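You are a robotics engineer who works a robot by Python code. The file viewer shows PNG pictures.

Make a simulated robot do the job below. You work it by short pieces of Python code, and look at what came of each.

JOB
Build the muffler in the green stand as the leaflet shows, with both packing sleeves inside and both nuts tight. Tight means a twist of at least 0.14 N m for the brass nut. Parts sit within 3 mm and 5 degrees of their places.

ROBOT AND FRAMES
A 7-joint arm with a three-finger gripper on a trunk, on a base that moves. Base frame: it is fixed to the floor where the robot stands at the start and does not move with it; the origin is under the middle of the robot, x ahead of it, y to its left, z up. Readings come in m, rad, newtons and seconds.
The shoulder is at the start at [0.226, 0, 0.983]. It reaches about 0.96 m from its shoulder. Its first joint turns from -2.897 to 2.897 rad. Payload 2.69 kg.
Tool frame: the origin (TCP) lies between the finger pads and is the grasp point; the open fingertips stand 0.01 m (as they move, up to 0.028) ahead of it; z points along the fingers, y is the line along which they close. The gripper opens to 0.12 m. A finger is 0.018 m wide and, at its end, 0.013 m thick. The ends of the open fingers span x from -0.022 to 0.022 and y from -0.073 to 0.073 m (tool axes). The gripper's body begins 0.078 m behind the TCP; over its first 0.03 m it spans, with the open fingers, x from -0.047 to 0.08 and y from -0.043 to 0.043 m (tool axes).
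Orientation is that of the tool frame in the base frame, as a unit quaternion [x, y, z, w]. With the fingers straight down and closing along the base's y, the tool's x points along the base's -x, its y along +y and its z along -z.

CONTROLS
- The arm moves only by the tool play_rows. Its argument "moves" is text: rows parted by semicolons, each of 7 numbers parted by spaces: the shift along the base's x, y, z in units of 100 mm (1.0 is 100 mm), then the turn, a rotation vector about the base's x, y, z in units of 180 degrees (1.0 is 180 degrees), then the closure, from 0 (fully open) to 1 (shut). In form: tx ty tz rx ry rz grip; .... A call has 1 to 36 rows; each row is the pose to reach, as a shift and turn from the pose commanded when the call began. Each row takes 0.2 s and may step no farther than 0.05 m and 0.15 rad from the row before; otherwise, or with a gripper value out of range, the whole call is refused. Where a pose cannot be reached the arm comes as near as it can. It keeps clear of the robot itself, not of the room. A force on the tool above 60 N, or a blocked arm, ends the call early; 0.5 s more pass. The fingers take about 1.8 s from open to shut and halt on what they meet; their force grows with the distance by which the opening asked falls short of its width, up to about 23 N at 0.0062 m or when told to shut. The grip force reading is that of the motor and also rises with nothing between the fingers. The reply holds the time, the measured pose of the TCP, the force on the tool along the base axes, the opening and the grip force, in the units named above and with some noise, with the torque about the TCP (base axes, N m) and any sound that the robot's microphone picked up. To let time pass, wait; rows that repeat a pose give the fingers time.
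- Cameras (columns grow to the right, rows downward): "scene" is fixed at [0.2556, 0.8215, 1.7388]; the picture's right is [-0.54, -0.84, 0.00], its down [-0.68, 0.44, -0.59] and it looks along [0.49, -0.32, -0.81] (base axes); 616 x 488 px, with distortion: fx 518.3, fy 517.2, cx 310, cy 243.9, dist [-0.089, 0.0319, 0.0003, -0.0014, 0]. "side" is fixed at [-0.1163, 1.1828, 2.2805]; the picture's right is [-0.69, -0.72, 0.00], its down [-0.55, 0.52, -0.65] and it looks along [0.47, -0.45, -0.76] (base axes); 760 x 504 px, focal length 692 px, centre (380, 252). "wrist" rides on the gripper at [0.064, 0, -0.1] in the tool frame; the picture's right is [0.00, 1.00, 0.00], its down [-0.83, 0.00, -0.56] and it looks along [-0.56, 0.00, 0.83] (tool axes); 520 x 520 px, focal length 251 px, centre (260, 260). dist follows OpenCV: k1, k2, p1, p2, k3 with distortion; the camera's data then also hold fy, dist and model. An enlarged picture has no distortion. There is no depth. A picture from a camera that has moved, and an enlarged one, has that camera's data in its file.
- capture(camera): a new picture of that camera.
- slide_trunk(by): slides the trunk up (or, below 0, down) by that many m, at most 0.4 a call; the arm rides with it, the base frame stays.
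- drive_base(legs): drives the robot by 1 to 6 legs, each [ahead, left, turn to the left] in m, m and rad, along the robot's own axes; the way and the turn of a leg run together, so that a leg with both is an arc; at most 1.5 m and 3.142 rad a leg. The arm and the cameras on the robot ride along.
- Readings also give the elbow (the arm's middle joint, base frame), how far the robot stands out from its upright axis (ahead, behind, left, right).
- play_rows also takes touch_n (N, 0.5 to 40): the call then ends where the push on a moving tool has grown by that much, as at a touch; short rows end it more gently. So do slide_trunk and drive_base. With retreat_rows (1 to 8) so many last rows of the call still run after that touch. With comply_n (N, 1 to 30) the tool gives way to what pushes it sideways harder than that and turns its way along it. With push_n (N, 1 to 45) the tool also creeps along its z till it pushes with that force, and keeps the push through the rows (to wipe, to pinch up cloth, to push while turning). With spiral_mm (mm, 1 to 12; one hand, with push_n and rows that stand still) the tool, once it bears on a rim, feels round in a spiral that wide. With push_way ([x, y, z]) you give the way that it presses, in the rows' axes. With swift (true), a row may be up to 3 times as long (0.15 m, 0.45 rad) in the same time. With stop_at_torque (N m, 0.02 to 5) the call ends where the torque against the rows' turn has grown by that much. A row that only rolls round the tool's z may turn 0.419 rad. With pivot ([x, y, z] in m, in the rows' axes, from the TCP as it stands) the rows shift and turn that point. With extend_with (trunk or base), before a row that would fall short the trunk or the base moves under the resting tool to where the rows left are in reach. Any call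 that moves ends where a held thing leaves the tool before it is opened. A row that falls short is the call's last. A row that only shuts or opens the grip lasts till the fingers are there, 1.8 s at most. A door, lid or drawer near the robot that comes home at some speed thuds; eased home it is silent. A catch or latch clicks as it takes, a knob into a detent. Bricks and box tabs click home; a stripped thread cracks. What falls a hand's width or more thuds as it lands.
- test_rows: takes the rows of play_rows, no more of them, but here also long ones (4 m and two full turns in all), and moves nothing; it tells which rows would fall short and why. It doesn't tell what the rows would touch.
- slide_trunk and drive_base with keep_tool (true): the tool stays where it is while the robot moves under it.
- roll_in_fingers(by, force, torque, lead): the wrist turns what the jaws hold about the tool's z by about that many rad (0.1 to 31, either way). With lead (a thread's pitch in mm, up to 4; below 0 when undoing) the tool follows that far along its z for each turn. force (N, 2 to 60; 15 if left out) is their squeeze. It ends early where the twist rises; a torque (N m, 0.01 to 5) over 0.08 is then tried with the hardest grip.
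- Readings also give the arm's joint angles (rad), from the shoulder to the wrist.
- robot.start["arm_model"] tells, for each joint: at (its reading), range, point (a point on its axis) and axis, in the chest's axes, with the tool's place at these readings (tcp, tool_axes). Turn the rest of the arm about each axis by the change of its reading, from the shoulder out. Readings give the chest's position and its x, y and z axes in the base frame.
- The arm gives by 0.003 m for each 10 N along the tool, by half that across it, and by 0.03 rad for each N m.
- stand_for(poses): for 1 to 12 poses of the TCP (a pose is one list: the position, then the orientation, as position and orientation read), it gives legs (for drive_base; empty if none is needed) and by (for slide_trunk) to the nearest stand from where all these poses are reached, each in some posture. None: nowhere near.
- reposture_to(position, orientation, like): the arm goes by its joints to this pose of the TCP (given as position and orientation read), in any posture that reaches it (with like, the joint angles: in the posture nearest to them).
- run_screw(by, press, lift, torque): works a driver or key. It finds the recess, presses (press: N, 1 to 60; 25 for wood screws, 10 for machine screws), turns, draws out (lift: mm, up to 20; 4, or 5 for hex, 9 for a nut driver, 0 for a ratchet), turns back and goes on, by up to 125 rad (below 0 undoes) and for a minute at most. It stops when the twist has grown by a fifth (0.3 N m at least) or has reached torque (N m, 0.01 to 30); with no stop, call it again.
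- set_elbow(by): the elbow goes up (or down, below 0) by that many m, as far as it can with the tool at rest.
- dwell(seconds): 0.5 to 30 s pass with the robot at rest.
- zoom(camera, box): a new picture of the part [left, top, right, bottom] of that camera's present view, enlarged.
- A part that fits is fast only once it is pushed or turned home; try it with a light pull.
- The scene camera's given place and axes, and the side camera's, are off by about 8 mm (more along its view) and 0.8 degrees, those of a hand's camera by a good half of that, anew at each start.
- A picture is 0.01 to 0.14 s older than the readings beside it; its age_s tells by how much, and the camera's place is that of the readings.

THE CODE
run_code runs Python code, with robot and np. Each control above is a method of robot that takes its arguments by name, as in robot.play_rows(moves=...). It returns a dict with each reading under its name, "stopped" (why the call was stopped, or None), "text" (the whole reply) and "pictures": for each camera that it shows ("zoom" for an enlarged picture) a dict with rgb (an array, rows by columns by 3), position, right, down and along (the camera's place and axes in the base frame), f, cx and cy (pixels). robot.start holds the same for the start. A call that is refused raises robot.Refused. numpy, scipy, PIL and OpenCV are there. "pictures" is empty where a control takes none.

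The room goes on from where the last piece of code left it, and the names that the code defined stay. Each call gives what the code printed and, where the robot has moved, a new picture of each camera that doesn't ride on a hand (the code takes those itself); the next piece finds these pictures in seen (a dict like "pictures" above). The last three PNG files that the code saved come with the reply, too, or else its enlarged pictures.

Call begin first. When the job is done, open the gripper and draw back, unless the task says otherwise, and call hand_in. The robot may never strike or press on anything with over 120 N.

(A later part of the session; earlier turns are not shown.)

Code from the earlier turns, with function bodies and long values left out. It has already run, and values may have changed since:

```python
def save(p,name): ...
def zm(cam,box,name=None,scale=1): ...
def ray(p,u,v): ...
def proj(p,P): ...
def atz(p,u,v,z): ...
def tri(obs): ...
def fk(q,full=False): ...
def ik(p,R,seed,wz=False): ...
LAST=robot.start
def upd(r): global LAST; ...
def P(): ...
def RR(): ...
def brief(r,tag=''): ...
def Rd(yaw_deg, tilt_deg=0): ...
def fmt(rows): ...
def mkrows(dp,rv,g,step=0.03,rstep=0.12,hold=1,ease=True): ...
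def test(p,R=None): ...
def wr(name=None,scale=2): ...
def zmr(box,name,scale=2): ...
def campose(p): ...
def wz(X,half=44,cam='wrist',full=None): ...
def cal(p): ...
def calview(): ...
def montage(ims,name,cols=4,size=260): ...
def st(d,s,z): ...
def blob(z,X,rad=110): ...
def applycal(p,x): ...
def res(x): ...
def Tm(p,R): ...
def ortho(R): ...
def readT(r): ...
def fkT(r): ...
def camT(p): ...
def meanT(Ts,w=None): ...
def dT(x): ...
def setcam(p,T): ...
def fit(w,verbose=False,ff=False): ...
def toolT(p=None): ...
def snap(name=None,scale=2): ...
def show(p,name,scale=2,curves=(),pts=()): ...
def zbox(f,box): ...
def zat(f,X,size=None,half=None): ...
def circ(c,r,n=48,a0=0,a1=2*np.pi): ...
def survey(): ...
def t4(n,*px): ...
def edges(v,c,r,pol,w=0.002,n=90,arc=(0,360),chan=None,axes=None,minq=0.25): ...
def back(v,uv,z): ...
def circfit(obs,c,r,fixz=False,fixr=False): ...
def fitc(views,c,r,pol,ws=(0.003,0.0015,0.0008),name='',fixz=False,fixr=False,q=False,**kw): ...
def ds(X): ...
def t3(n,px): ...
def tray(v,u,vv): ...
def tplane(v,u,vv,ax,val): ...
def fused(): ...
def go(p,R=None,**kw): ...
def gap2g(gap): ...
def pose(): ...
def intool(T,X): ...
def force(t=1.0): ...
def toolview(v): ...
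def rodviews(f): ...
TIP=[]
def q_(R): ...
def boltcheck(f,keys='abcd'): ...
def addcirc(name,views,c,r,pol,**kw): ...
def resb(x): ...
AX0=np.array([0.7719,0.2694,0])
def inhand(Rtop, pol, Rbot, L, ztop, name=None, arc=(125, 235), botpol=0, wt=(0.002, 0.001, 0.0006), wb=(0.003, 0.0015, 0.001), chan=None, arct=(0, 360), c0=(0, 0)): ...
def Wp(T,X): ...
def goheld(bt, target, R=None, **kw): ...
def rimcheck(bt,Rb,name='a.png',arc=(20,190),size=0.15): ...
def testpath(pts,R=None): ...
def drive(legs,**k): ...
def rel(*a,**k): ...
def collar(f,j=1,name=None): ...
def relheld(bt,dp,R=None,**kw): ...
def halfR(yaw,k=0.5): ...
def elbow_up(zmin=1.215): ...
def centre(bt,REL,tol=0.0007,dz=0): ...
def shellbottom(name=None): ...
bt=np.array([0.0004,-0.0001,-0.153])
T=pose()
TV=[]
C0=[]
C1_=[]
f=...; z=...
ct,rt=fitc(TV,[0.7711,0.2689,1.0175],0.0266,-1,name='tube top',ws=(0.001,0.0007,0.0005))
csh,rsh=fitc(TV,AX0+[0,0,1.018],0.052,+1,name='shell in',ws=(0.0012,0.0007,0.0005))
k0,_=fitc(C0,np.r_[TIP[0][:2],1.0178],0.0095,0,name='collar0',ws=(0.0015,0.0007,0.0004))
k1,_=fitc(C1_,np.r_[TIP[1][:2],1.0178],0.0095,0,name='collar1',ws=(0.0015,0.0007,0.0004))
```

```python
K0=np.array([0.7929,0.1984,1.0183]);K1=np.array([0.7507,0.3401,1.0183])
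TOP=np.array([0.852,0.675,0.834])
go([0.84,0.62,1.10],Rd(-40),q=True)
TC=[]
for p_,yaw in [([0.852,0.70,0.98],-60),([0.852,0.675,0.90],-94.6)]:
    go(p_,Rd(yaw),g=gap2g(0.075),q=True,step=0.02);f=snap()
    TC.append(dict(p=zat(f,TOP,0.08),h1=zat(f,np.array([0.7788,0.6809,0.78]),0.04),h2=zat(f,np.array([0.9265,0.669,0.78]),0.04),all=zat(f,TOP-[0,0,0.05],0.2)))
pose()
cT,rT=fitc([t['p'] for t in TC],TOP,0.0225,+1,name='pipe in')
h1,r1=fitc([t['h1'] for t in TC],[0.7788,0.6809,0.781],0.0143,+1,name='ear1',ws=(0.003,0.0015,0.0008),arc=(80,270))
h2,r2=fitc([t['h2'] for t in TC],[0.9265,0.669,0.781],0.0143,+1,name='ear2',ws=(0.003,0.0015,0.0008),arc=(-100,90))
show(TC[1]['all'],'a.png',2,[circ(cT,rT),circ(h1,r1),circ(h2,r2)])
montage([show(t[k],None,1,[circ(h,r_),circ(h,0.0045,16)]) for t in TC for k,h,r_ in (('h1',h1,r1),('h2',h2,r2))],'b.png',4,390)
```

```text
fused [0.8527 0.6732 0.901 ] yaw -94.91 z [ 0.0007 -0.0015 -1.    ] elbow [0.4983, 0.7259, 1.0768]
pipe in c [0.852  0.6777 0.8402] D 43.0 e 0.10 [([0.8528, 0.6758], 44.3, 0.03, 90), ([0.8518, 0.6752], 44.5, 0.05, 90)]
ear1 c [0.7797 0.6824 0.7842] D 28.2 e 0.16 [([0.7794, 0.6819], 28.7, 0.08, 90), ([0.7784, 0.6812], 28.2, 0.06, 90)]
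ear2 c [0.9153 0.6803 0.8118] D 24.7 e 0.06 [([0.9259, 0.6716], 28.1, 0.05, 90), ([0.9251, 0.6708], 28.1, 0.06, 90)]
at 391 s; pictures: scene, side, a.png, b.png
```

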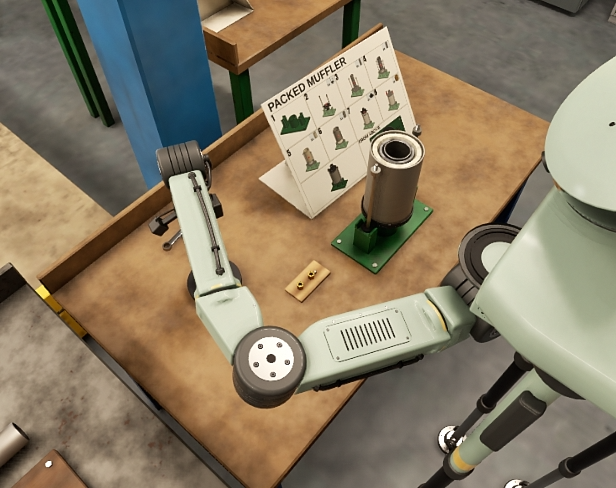

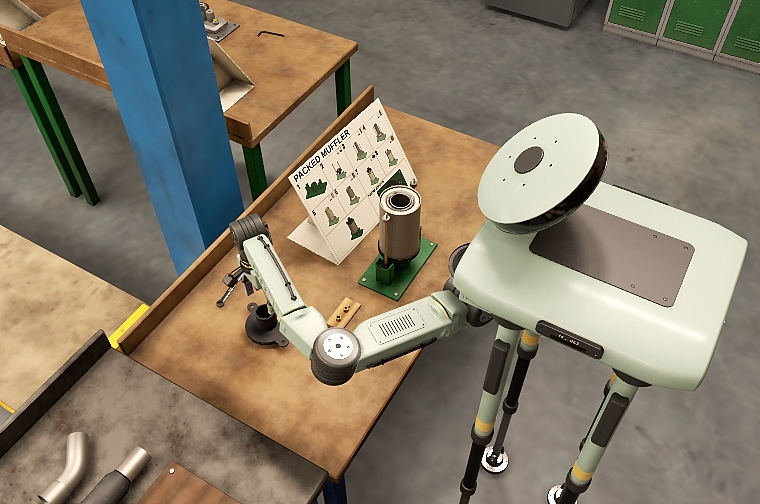

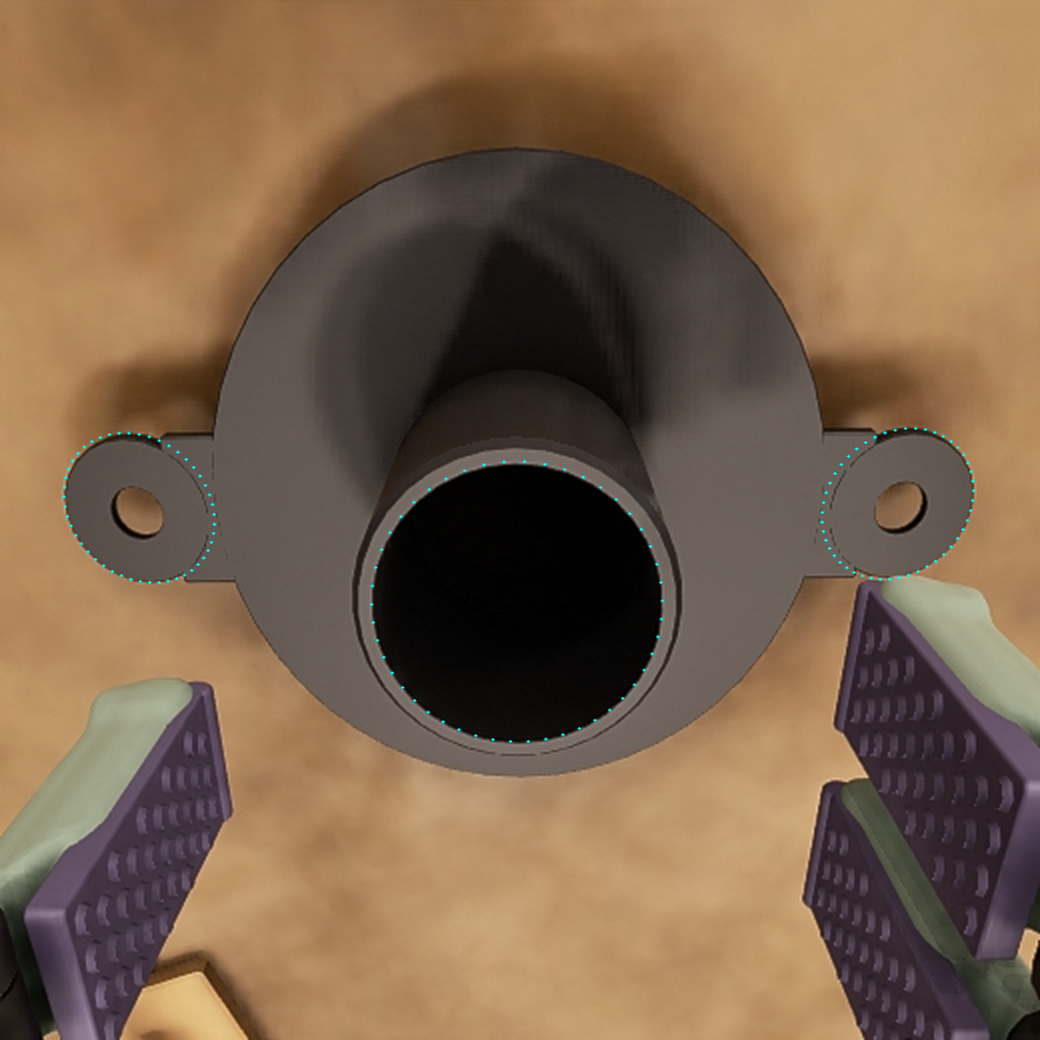

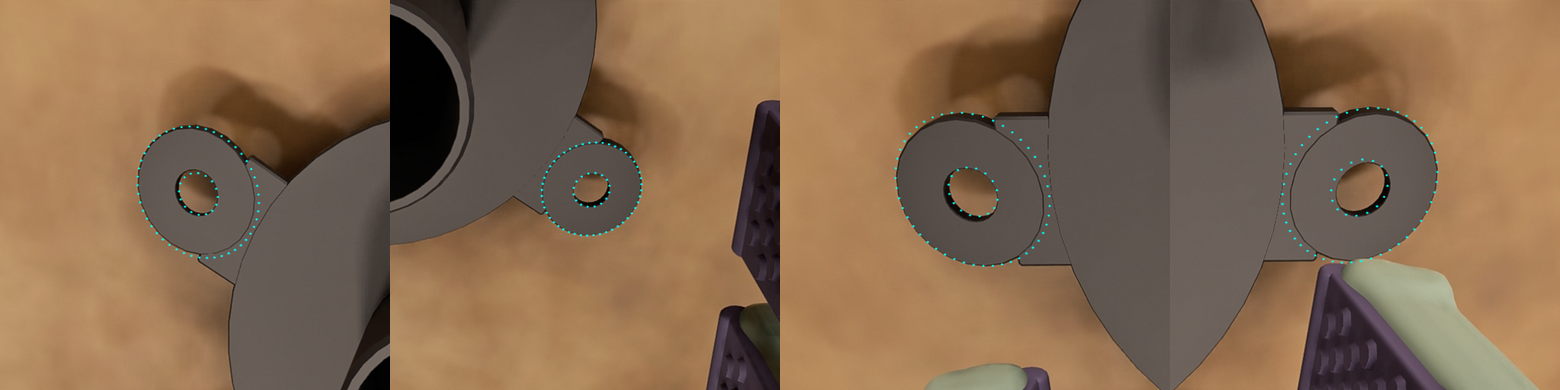

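```python
TOP=np.array([0.8520,0.6753,0.834])
r=go(TOP+[0,0,-0.005],Rd(-94.2),step=0.008,touch_n=3);pose()
f=snap();z1=zat(f,TOP,0.08);c_,r_=fitc([z1],TOP,0.02225,+1,name='pipe in');e=intool(f['T'],c_);print(e)
rel(f['T'][:3,:3]@np.r_[e[:2],0]/1000,g=gap2g(0.057),q=True)
r=rel(g=1.0,hold=3);force(0.5);ZG=fused()[2,3];print(ZG)
r=rel((0,0,0.04),step=0.006);force(0.5)
def facechan(v,X):
    u,w=proj(v,X)[0];col=np.median(np.asarray(v['rgb'])[int(w)-3:int(w)+4,int(u)-3:int(u)+4].reshape(-1,3),0)
    return lambda im: np.minimum(np.abs(im-col).sum(2),60)
def holes(zh,name=None):
    f=snap();out=[];ims=[]
    for sg in (-1,1):
        X=np.array([0,sg*0.074,zh]);tv=toolview(zat(f,Wp(f['T'],X),0.04))
        c,r=fitc([tv],X,0.0046,-1,q=True,ws=(0.002,0.001,0.0005),chan=facechan(tv,X+[0.009,0,0]));out.append(c);ims.append(show(tv,None,1,[circ(c,r,24)]));print('hole',c*1000,'D %.2f'%(2000*r))
    d=out[1]-out[0];print('span %.2f'%(np.linalg.norm(d)*1000),'yaw in hand %.2f'%np.degrees(np.arctan2(-d[0],d[1])),'mid',(out[0]+out[1])*500)
    if name: montage(ims,name,2,520)
    return out,f
H,f=holes(0.7815-ZG,'a.png')
tv=toolview(zat(f,Wp(f['T'],[0,0,0.834-ZG]),0.08));c_,r_=fitc([tv],[0,0,0.834-ZG],0.02225,+1,name='pipe in')
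show(f,'b.png',1.5)
```

```text
t 394.1 p [0.8503, 0.6753, 0.8282] yaw -94.3 z [ 0.001 -0.001 -1.   ] F [0.1, -0.6, 0.1] M [0.0, -0.01, 0.02] gap 0.0743 gf 0.0 stop: None
fused [0.8505 0.6757 0.8288] yaw -94.27 z [ 0.0007 -0.003  -1.    ] elbow [0.4917, 0.7274, 1.0374]
pipe in c [0.8519 0.6744 0.834 ] D 45.1 e 0.07 [([0.8519, 0.6744], 45.1, 0.07, 90)]
[-1.2387  1.5035 -5.2282]
 t 396.1 p [0.8529, 0.6745, 0.8283] yaw -93.7 z [-0.004 -0.001 -1.   ] F [-0.2, 0.3, 0.1] M [0.03, 0.04, 0.02] gap 0.0502 gf 22.9 stop: None
  !! ['mean force: [-0.91, 0.3, -0.1]']
mean F [-1.4, 0.2, 0.1] M [0.04, -0.06, 0.05] gap 0.0502 gf 22.4
0.8286417960626817
 t 398.7 p [0.8525, 0.6734, 0.87] yaw -93.9 z [-0.001 -0.001 -1.   ] F [-0.1, 0.6, -5.9] M [-0.01, 0.01, -0.01] gap 0.0502 gf 22.3 stop: None
mean F [-0.2, 0.6, -6.4] M [-0.03, 0.0, -0.01] gap 0.0502 gf 22.2
hole [ -1.5741 -73.326  -47.1418] D 10.21
hole [ -1.0616  74.6807 -47.1418] D 10.23
span 148.01 yaw in hand -0.20 mid [ -1.3178   0.6773 -47.1418]
pipe in c [0.0003 0.0007 0.0054] D 45.1 e 0.08 [([0.0003, 0.0007], 45.1, 0.08, 81)]
at 399 s; pictures: scene, side, a.png, b.png
```

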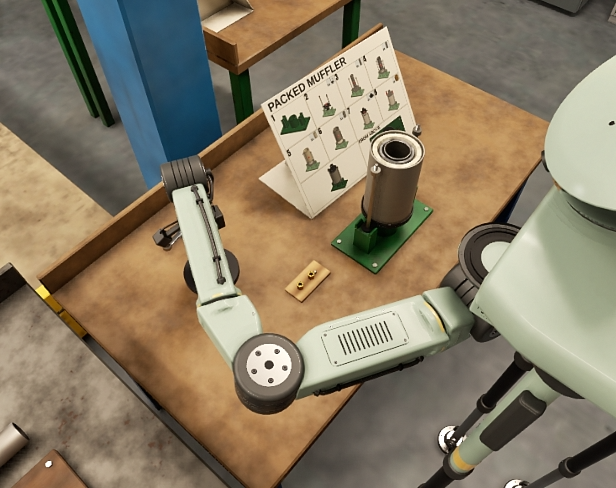

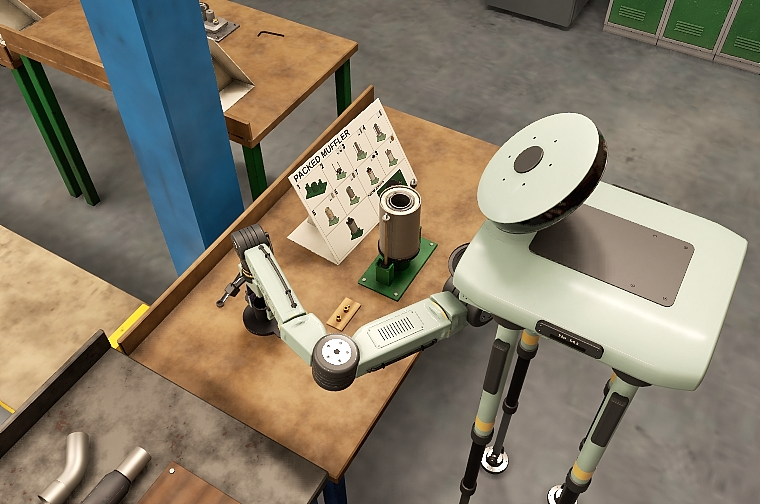

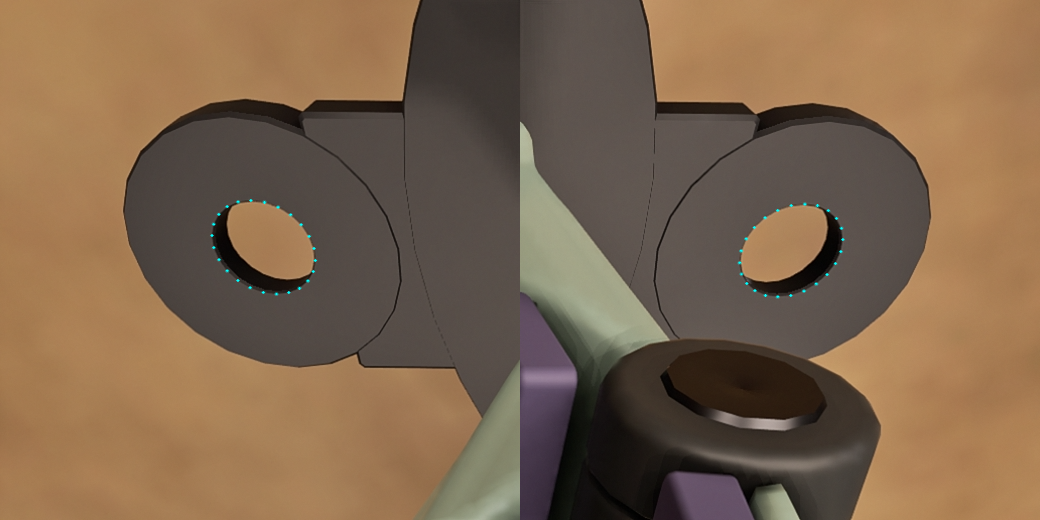

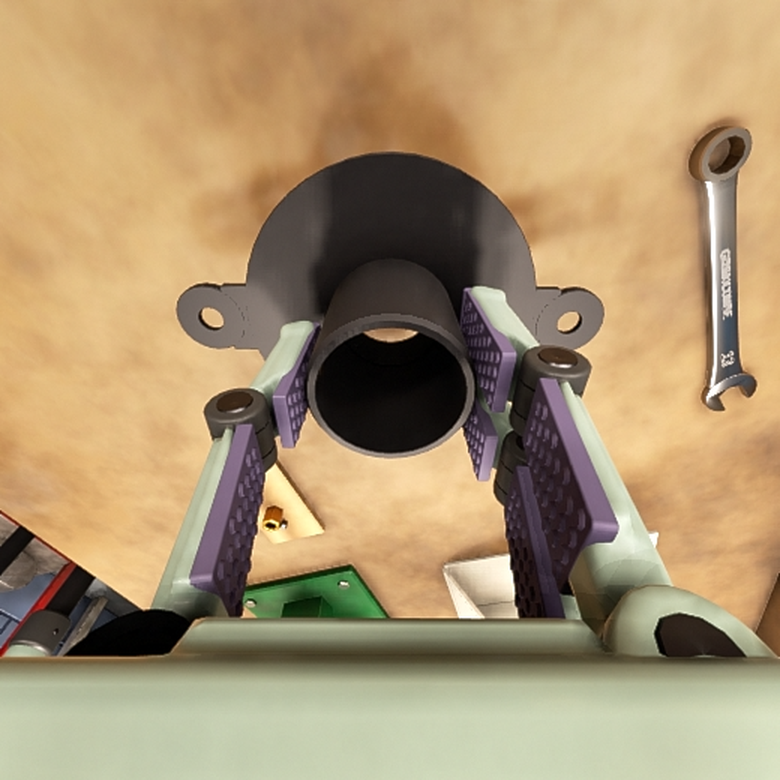

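```python
bt=np.array([-0.0014,0.0007,-0.0471])
go([0.85,0.66,1.12],None,step=0.018,q=True)
go(st(0.03,0.2,1.13),Rd(-20),step=0.018,rstep=0.07,q=True)
goheld(bt,[0.7718,0.2692,1.08],Rd(16.8),step=0.015,rstep=0.07,q=True)
goheld(bt,[0.7718,0.2692,1.052],halfR(16.8),step=0.006,touch_n=3);T=pose()
H,f=holes(-0.0471)
def studs(f,name=None):
    out=[];ims=[]
    for K in (K0,K1):
        X=np.r_[K[:2],1.0308];z=zat(f,X,0.045)
        out.append(z);ims.append(show(z,None,1.5,[circ(K,0.0095,24),circ(X,0.003,12)]))
    if name: montage(ims,name,2,780)
    return out
SZ=studs(f,'a.png');print([Wp(f['T'],h) for h in H]);show(f,'b.png',1.5)
```

```text
t 412.7 p [0.7733, 0.2712, 1.099] yaw 16.8 z [ 0.  0. -1.] F [-0.2, 0.4, -6.6] M [-0.03, -0.01, -0.02] gap 0.0502 gf 22.3 stop: None
fused [0.7734 0.2702 1.0987] yaw 16.82 z [-0.0004 -0.0005 -1.    ] elbow [0.6529, 0.5892, 1.2138]
hole [ -1.59   -73.3065 -47.1   ] D 10.20
hole [ -1.0425  74.66   -47.1   ] D 10.19
span 147.97 yaw in hand -0.21 mid [ -1.3163   0.6767 -47.1   ]
[array([0.7931, 0.1995, 1.0516]), array([0.7508, 0.3413, 1.0515])]
at 413 s; pictures: scene, side, a.png, b.png
```

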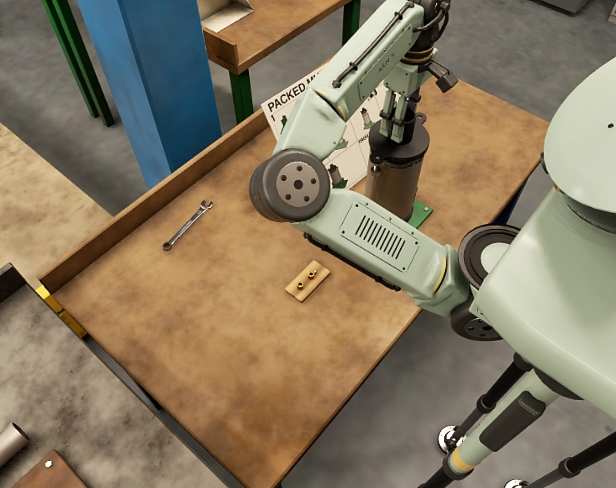

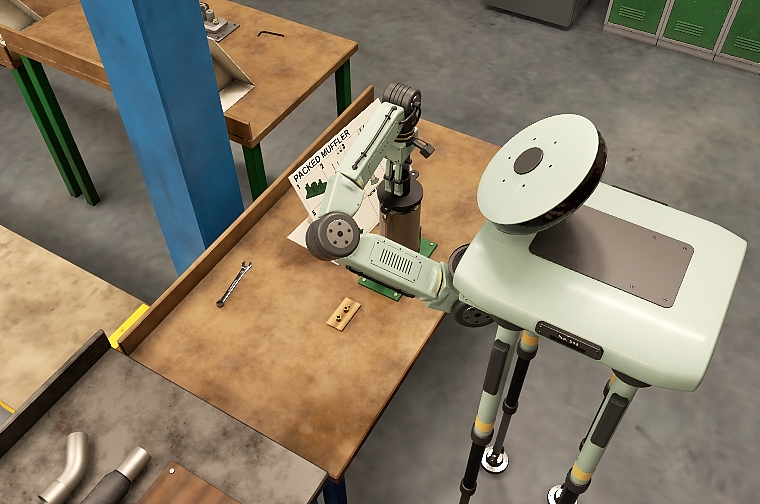

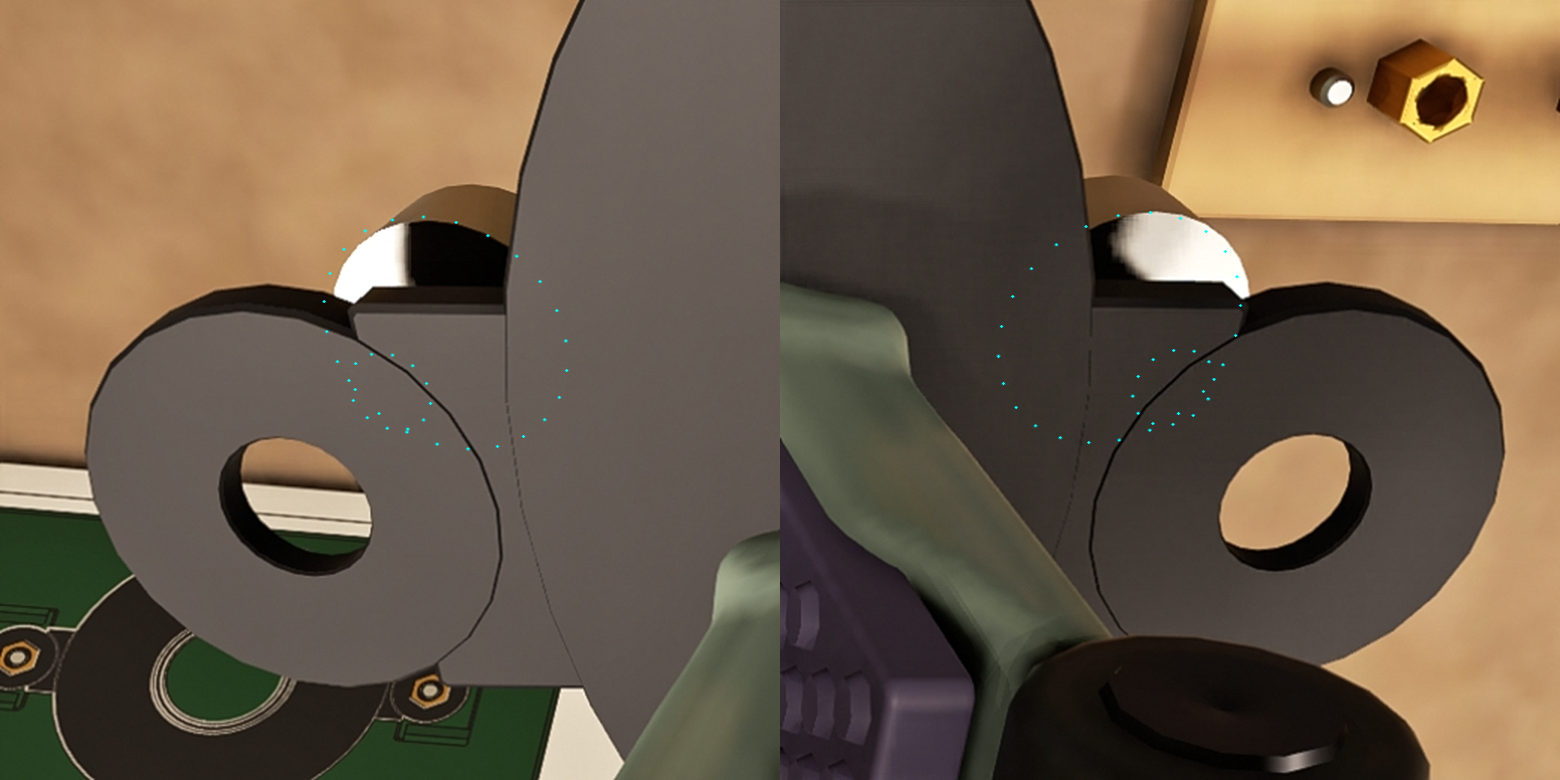

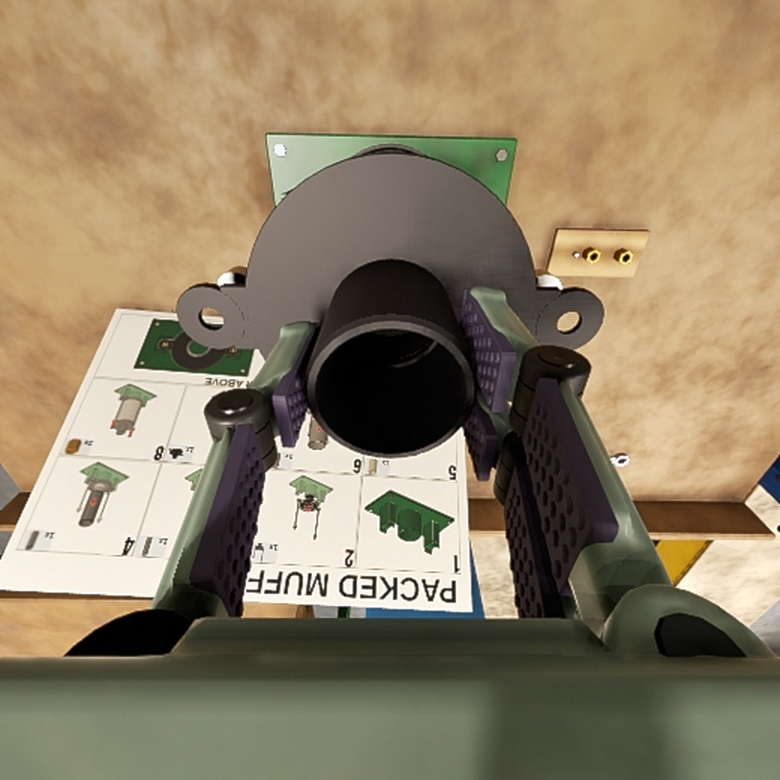

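```python
r=rel((-0.0004,-0.0009,-0.008),step=0.002,touch_n=4,ease=False);T=pose();print(Wp(T,bt))
r=rel((0,0,-0.008),step=0.001,touch_n=4,ease=False);T=pose();print(Wp(T,bt));force(0.5)
f=snap();SZ=studs(f,'a.png');print([Wp(f['T'],h) for h in H])
```

```text
t 414.1 p [0.7733, 0.2674, 1.0907] yaw 16.8 z [ 0.  0. -1.] F [-0.7, -0.3, -5.9] M [0.02, 0.0, 0.03] gap 0.0502 gf 22.7 stop: None
fused [0.7732 0.2681 1.0907] yaw 16.77 z [ 0.0007  0.0003 -1.    ] elbow [0.6588, 0.5884, 1.2133]
[0.7717 0.2684 1.0436]
 t 416.1 p [0.7725, 0.269, 1.0841] yaw 16.8 z [ 0.    -0.002 -1.   ] F [0.1, 0.0, -5.3] M [-0.04, -0.03, -0.01] gap 0.0502 gf 22.6 stop: None
fused [0.773  0.269  1.0838] yaw 16.76 z [ 0.0008 -0.0012 -1.    ] elbow [0.6542, 0.5937, 1.2087]
[0.7715 0.2693 1.0367]
mean F [0.3, -0.1, -5.1] M [0.01, -0.01, 0.02] gap 0.0502 gf 22.7
[array([0.7927, 0.1983, 1.0368]), array([0.7506, 0.3402, 1.0366])]
at 417 s; pictures: scene, side, a.png
```

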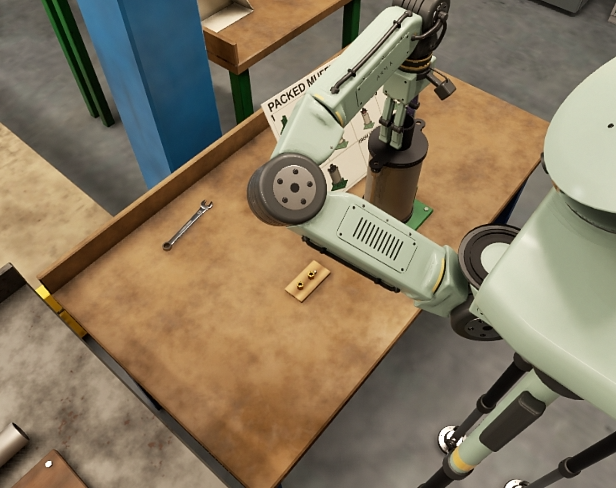

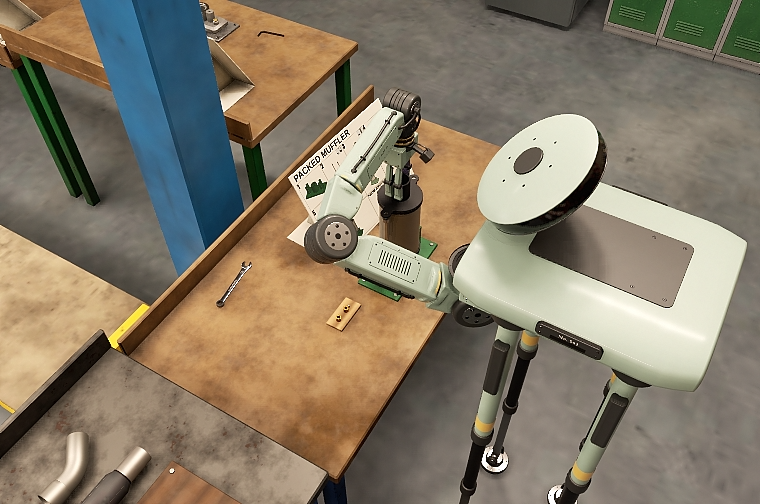

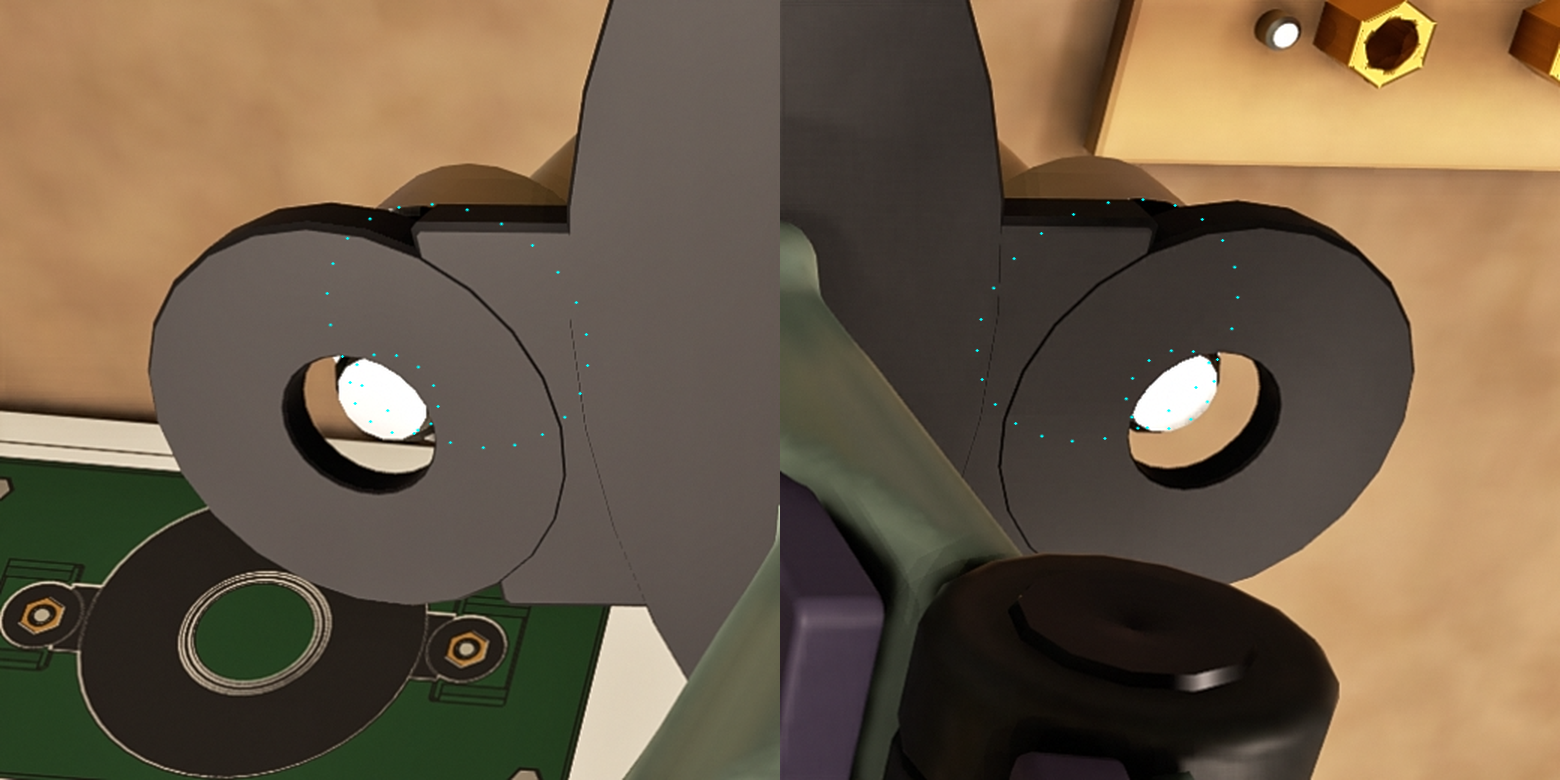

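```python
r=rel((0,0,-0.02),step=0.001,touch_n=8,ease=False);T=pose();print(Wp(T,bt));force(0.5)
f=snap();SZ=studs(f,'a.png');print([Wp(f['T'],h) for h in H])
```

```text
t 420.4 p [0.7727, 0.2691, 1.0699] yaw 16.8 z [ 0.  0. -1.] F [-0.3, -0.5, -6.3] M [-0.02, -0.02, -0.01] gap 0.0502 gf 22.7 stop: stopped in row 16: the force on the tool changed by as much as was asked; the commanded pose now lies on the row's line, as far along as the tool got
fused [0.7733 0.2693 1.0704] yaw 16.81 z [ 0.0002  0.     -1.    ] elbow [0.6596, 0.5966, 1.2002]
[0.7717 0.2695 1.0233]
mean F [-0.8, 0.9, -5.8] M [-0.02, 0.02, -0.01] gap 0.0502 gf 22.2
[array([0.793 , 0.1986, 1.0233]), array([0.7507, 0.3404, 1.0233])]
at 421 s; pictures: scene, side, a.png
```

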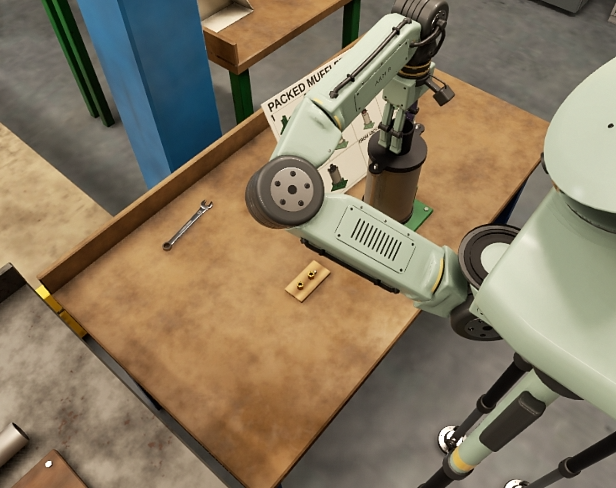

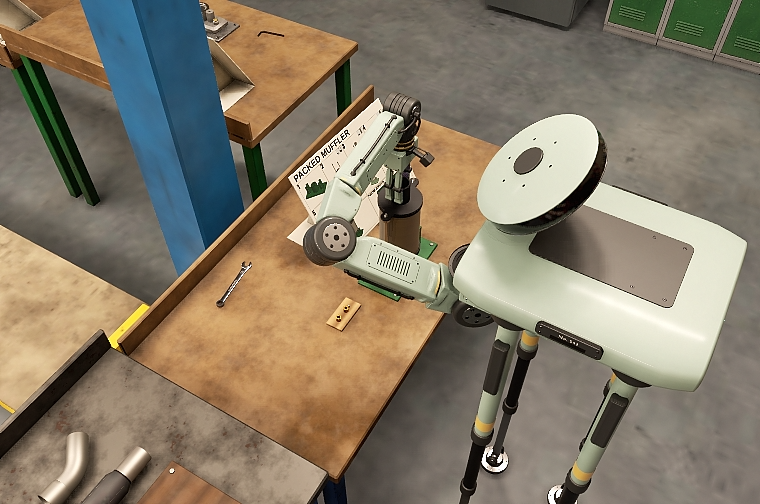

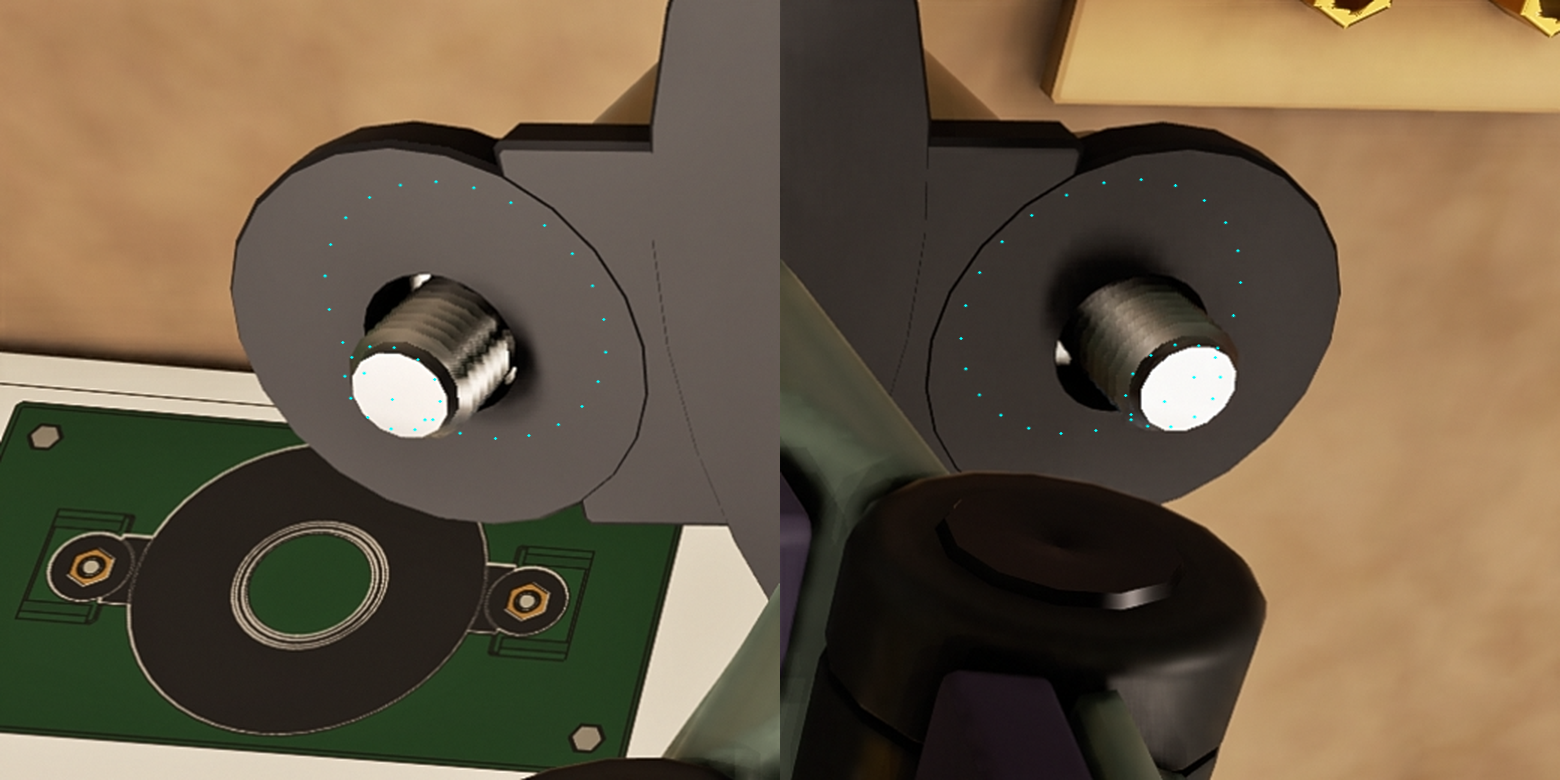

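```python
rel((0,0,-0.003),step=0.001,ease=False,q=True);force(0.5);T=pose();print(Wp(T,bt))
rel((0,0,0.0015),q=True)
rel(g=gap2g(0.075),hold=2)
rel((0,0,0.055),step=0.006,touch_n=4,q=True)
SV0=[];SV1=[]
for (d,s_,z,yaw) in [(0,0,1.135,16),(0,-0.05,1.135,-50),(0,0.05,1.135,-110)]:
    go(st(d,s_,z),Rd(yaw),q=True,g=0.0);f=snap()
    SV0.append(zat(f,np.r_[K0[:2],1.028],0.03));SV1.append(zat(f,np.r_[K1[:2],1.028],0.03))
montage([v['rgb'] for v in SV0+SV1],'a.png',3,520)
zm('scene',[350,100,450,240],'b.png',1.5)
```

```text
mean F [-0.5, 0.7, 2.5] M [-0.18, -0.05, -0.04] gap 0.0502 gf 22.5
fused [0.7731 0.2691 1.0705] yaw 16.81 z [ 0.0007 -0.0006 -1.    ] elbow [0.6596, 0.5966, 1.2002]
[0.7716 0.2693 1.0234]
 t 424.1 p [0.7736, 0.2681, 1.0693] yaw 16.8 z [ 0.    -0.002 -1.   ] F [0.0, 0.1, -0.4] M [-0.01, -0.03, 0.0] gap 0.0743 gf 0.0 stop: None
  !! ['mean force: [-0.24, -0.13, -0.53]']
at 433 s; pictures: scene, side, a.png, b.png
```

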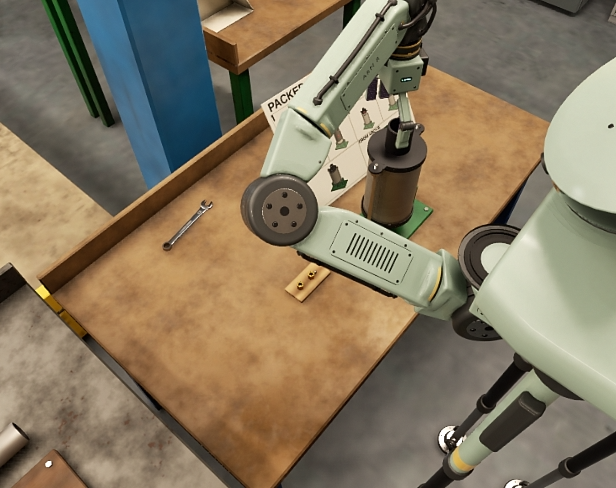

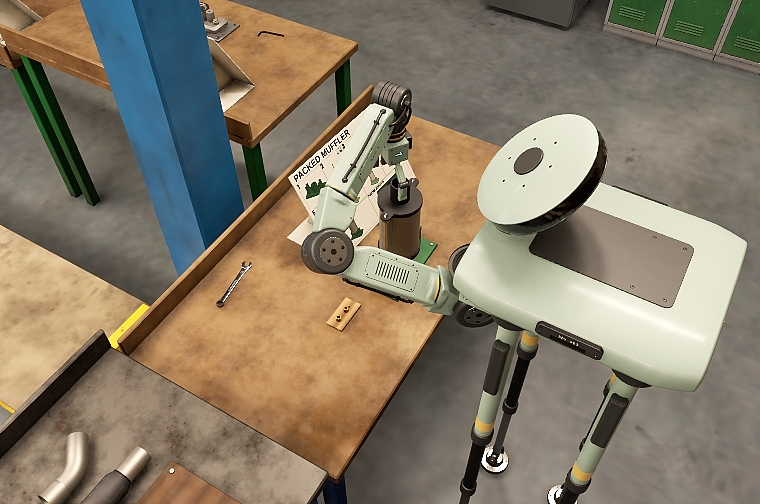

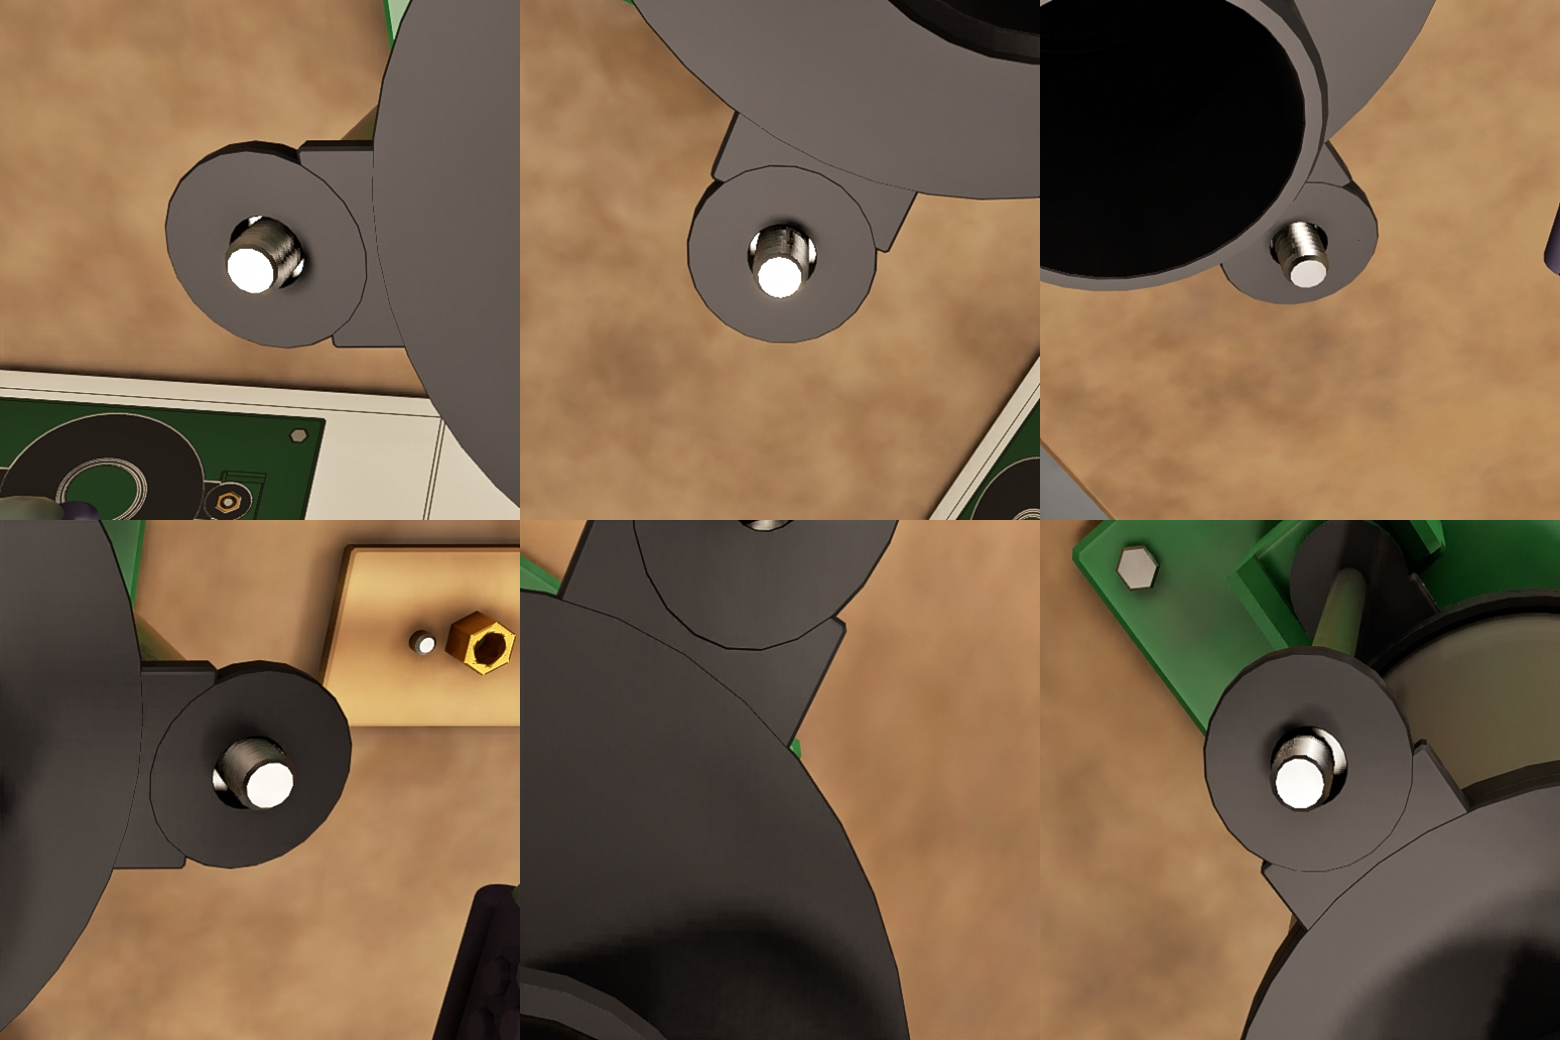

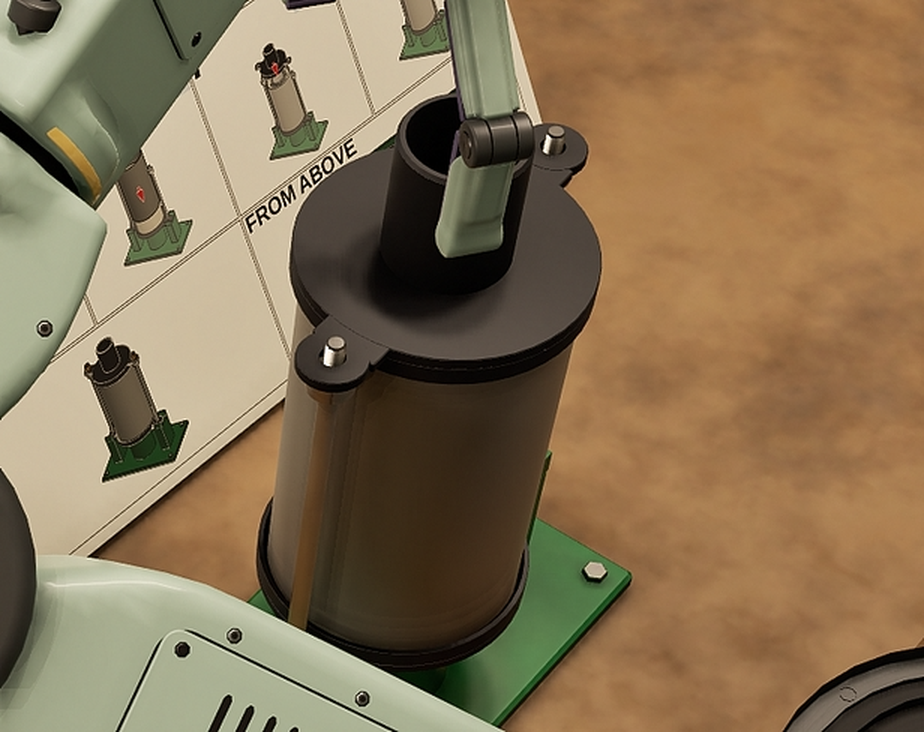

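```python
S0,e=tri([(SV0[0],250,270),(SV0[1],779-520,276),(SV0[2],1307-1040,273)]);print(S0,e)
S1,e=tri([(SV1[0],269,784-520),(SV1[2],1299-1040,783-520)]);print(S1,e)
N1=np.array([0.7473,0.4904,0.778]);N2=np.array([0.739,0.5257,0.779])
NV=[]
go(st(0.0,0.2,1.135),Rd(-74),q=True)
for p_,yaw in [([0.735,0.53,0.95],-74),([0.75,0.53,0.86],-130),([0.73,0.51,0.86],-30)]:
    go(p_,Rd(yaw),g=gap2g(0.07),q=True,step=0.02);f=snap();NV.append(zat(f,(N1+N2)/2-[0,0.004,0.005],0.07));print(LAST['elbow'])
for i,n in enumerate('abc'): show(NV[i],n+'.png',2)
```

```text
[0.7933 0.1978 1.0307] [0.0002, 0.0003, 0.0002]
[0.7506 0.3401 1.0307] [0.0002, 0.0002]
[0.4364, 0.7296, 1.1087]
[0.4554, 0.734, 1.0522]
[0.4438, 0.7283, 1.1037]
at 445 s; pictures: scene, side, a.png, b.png, c.png
```

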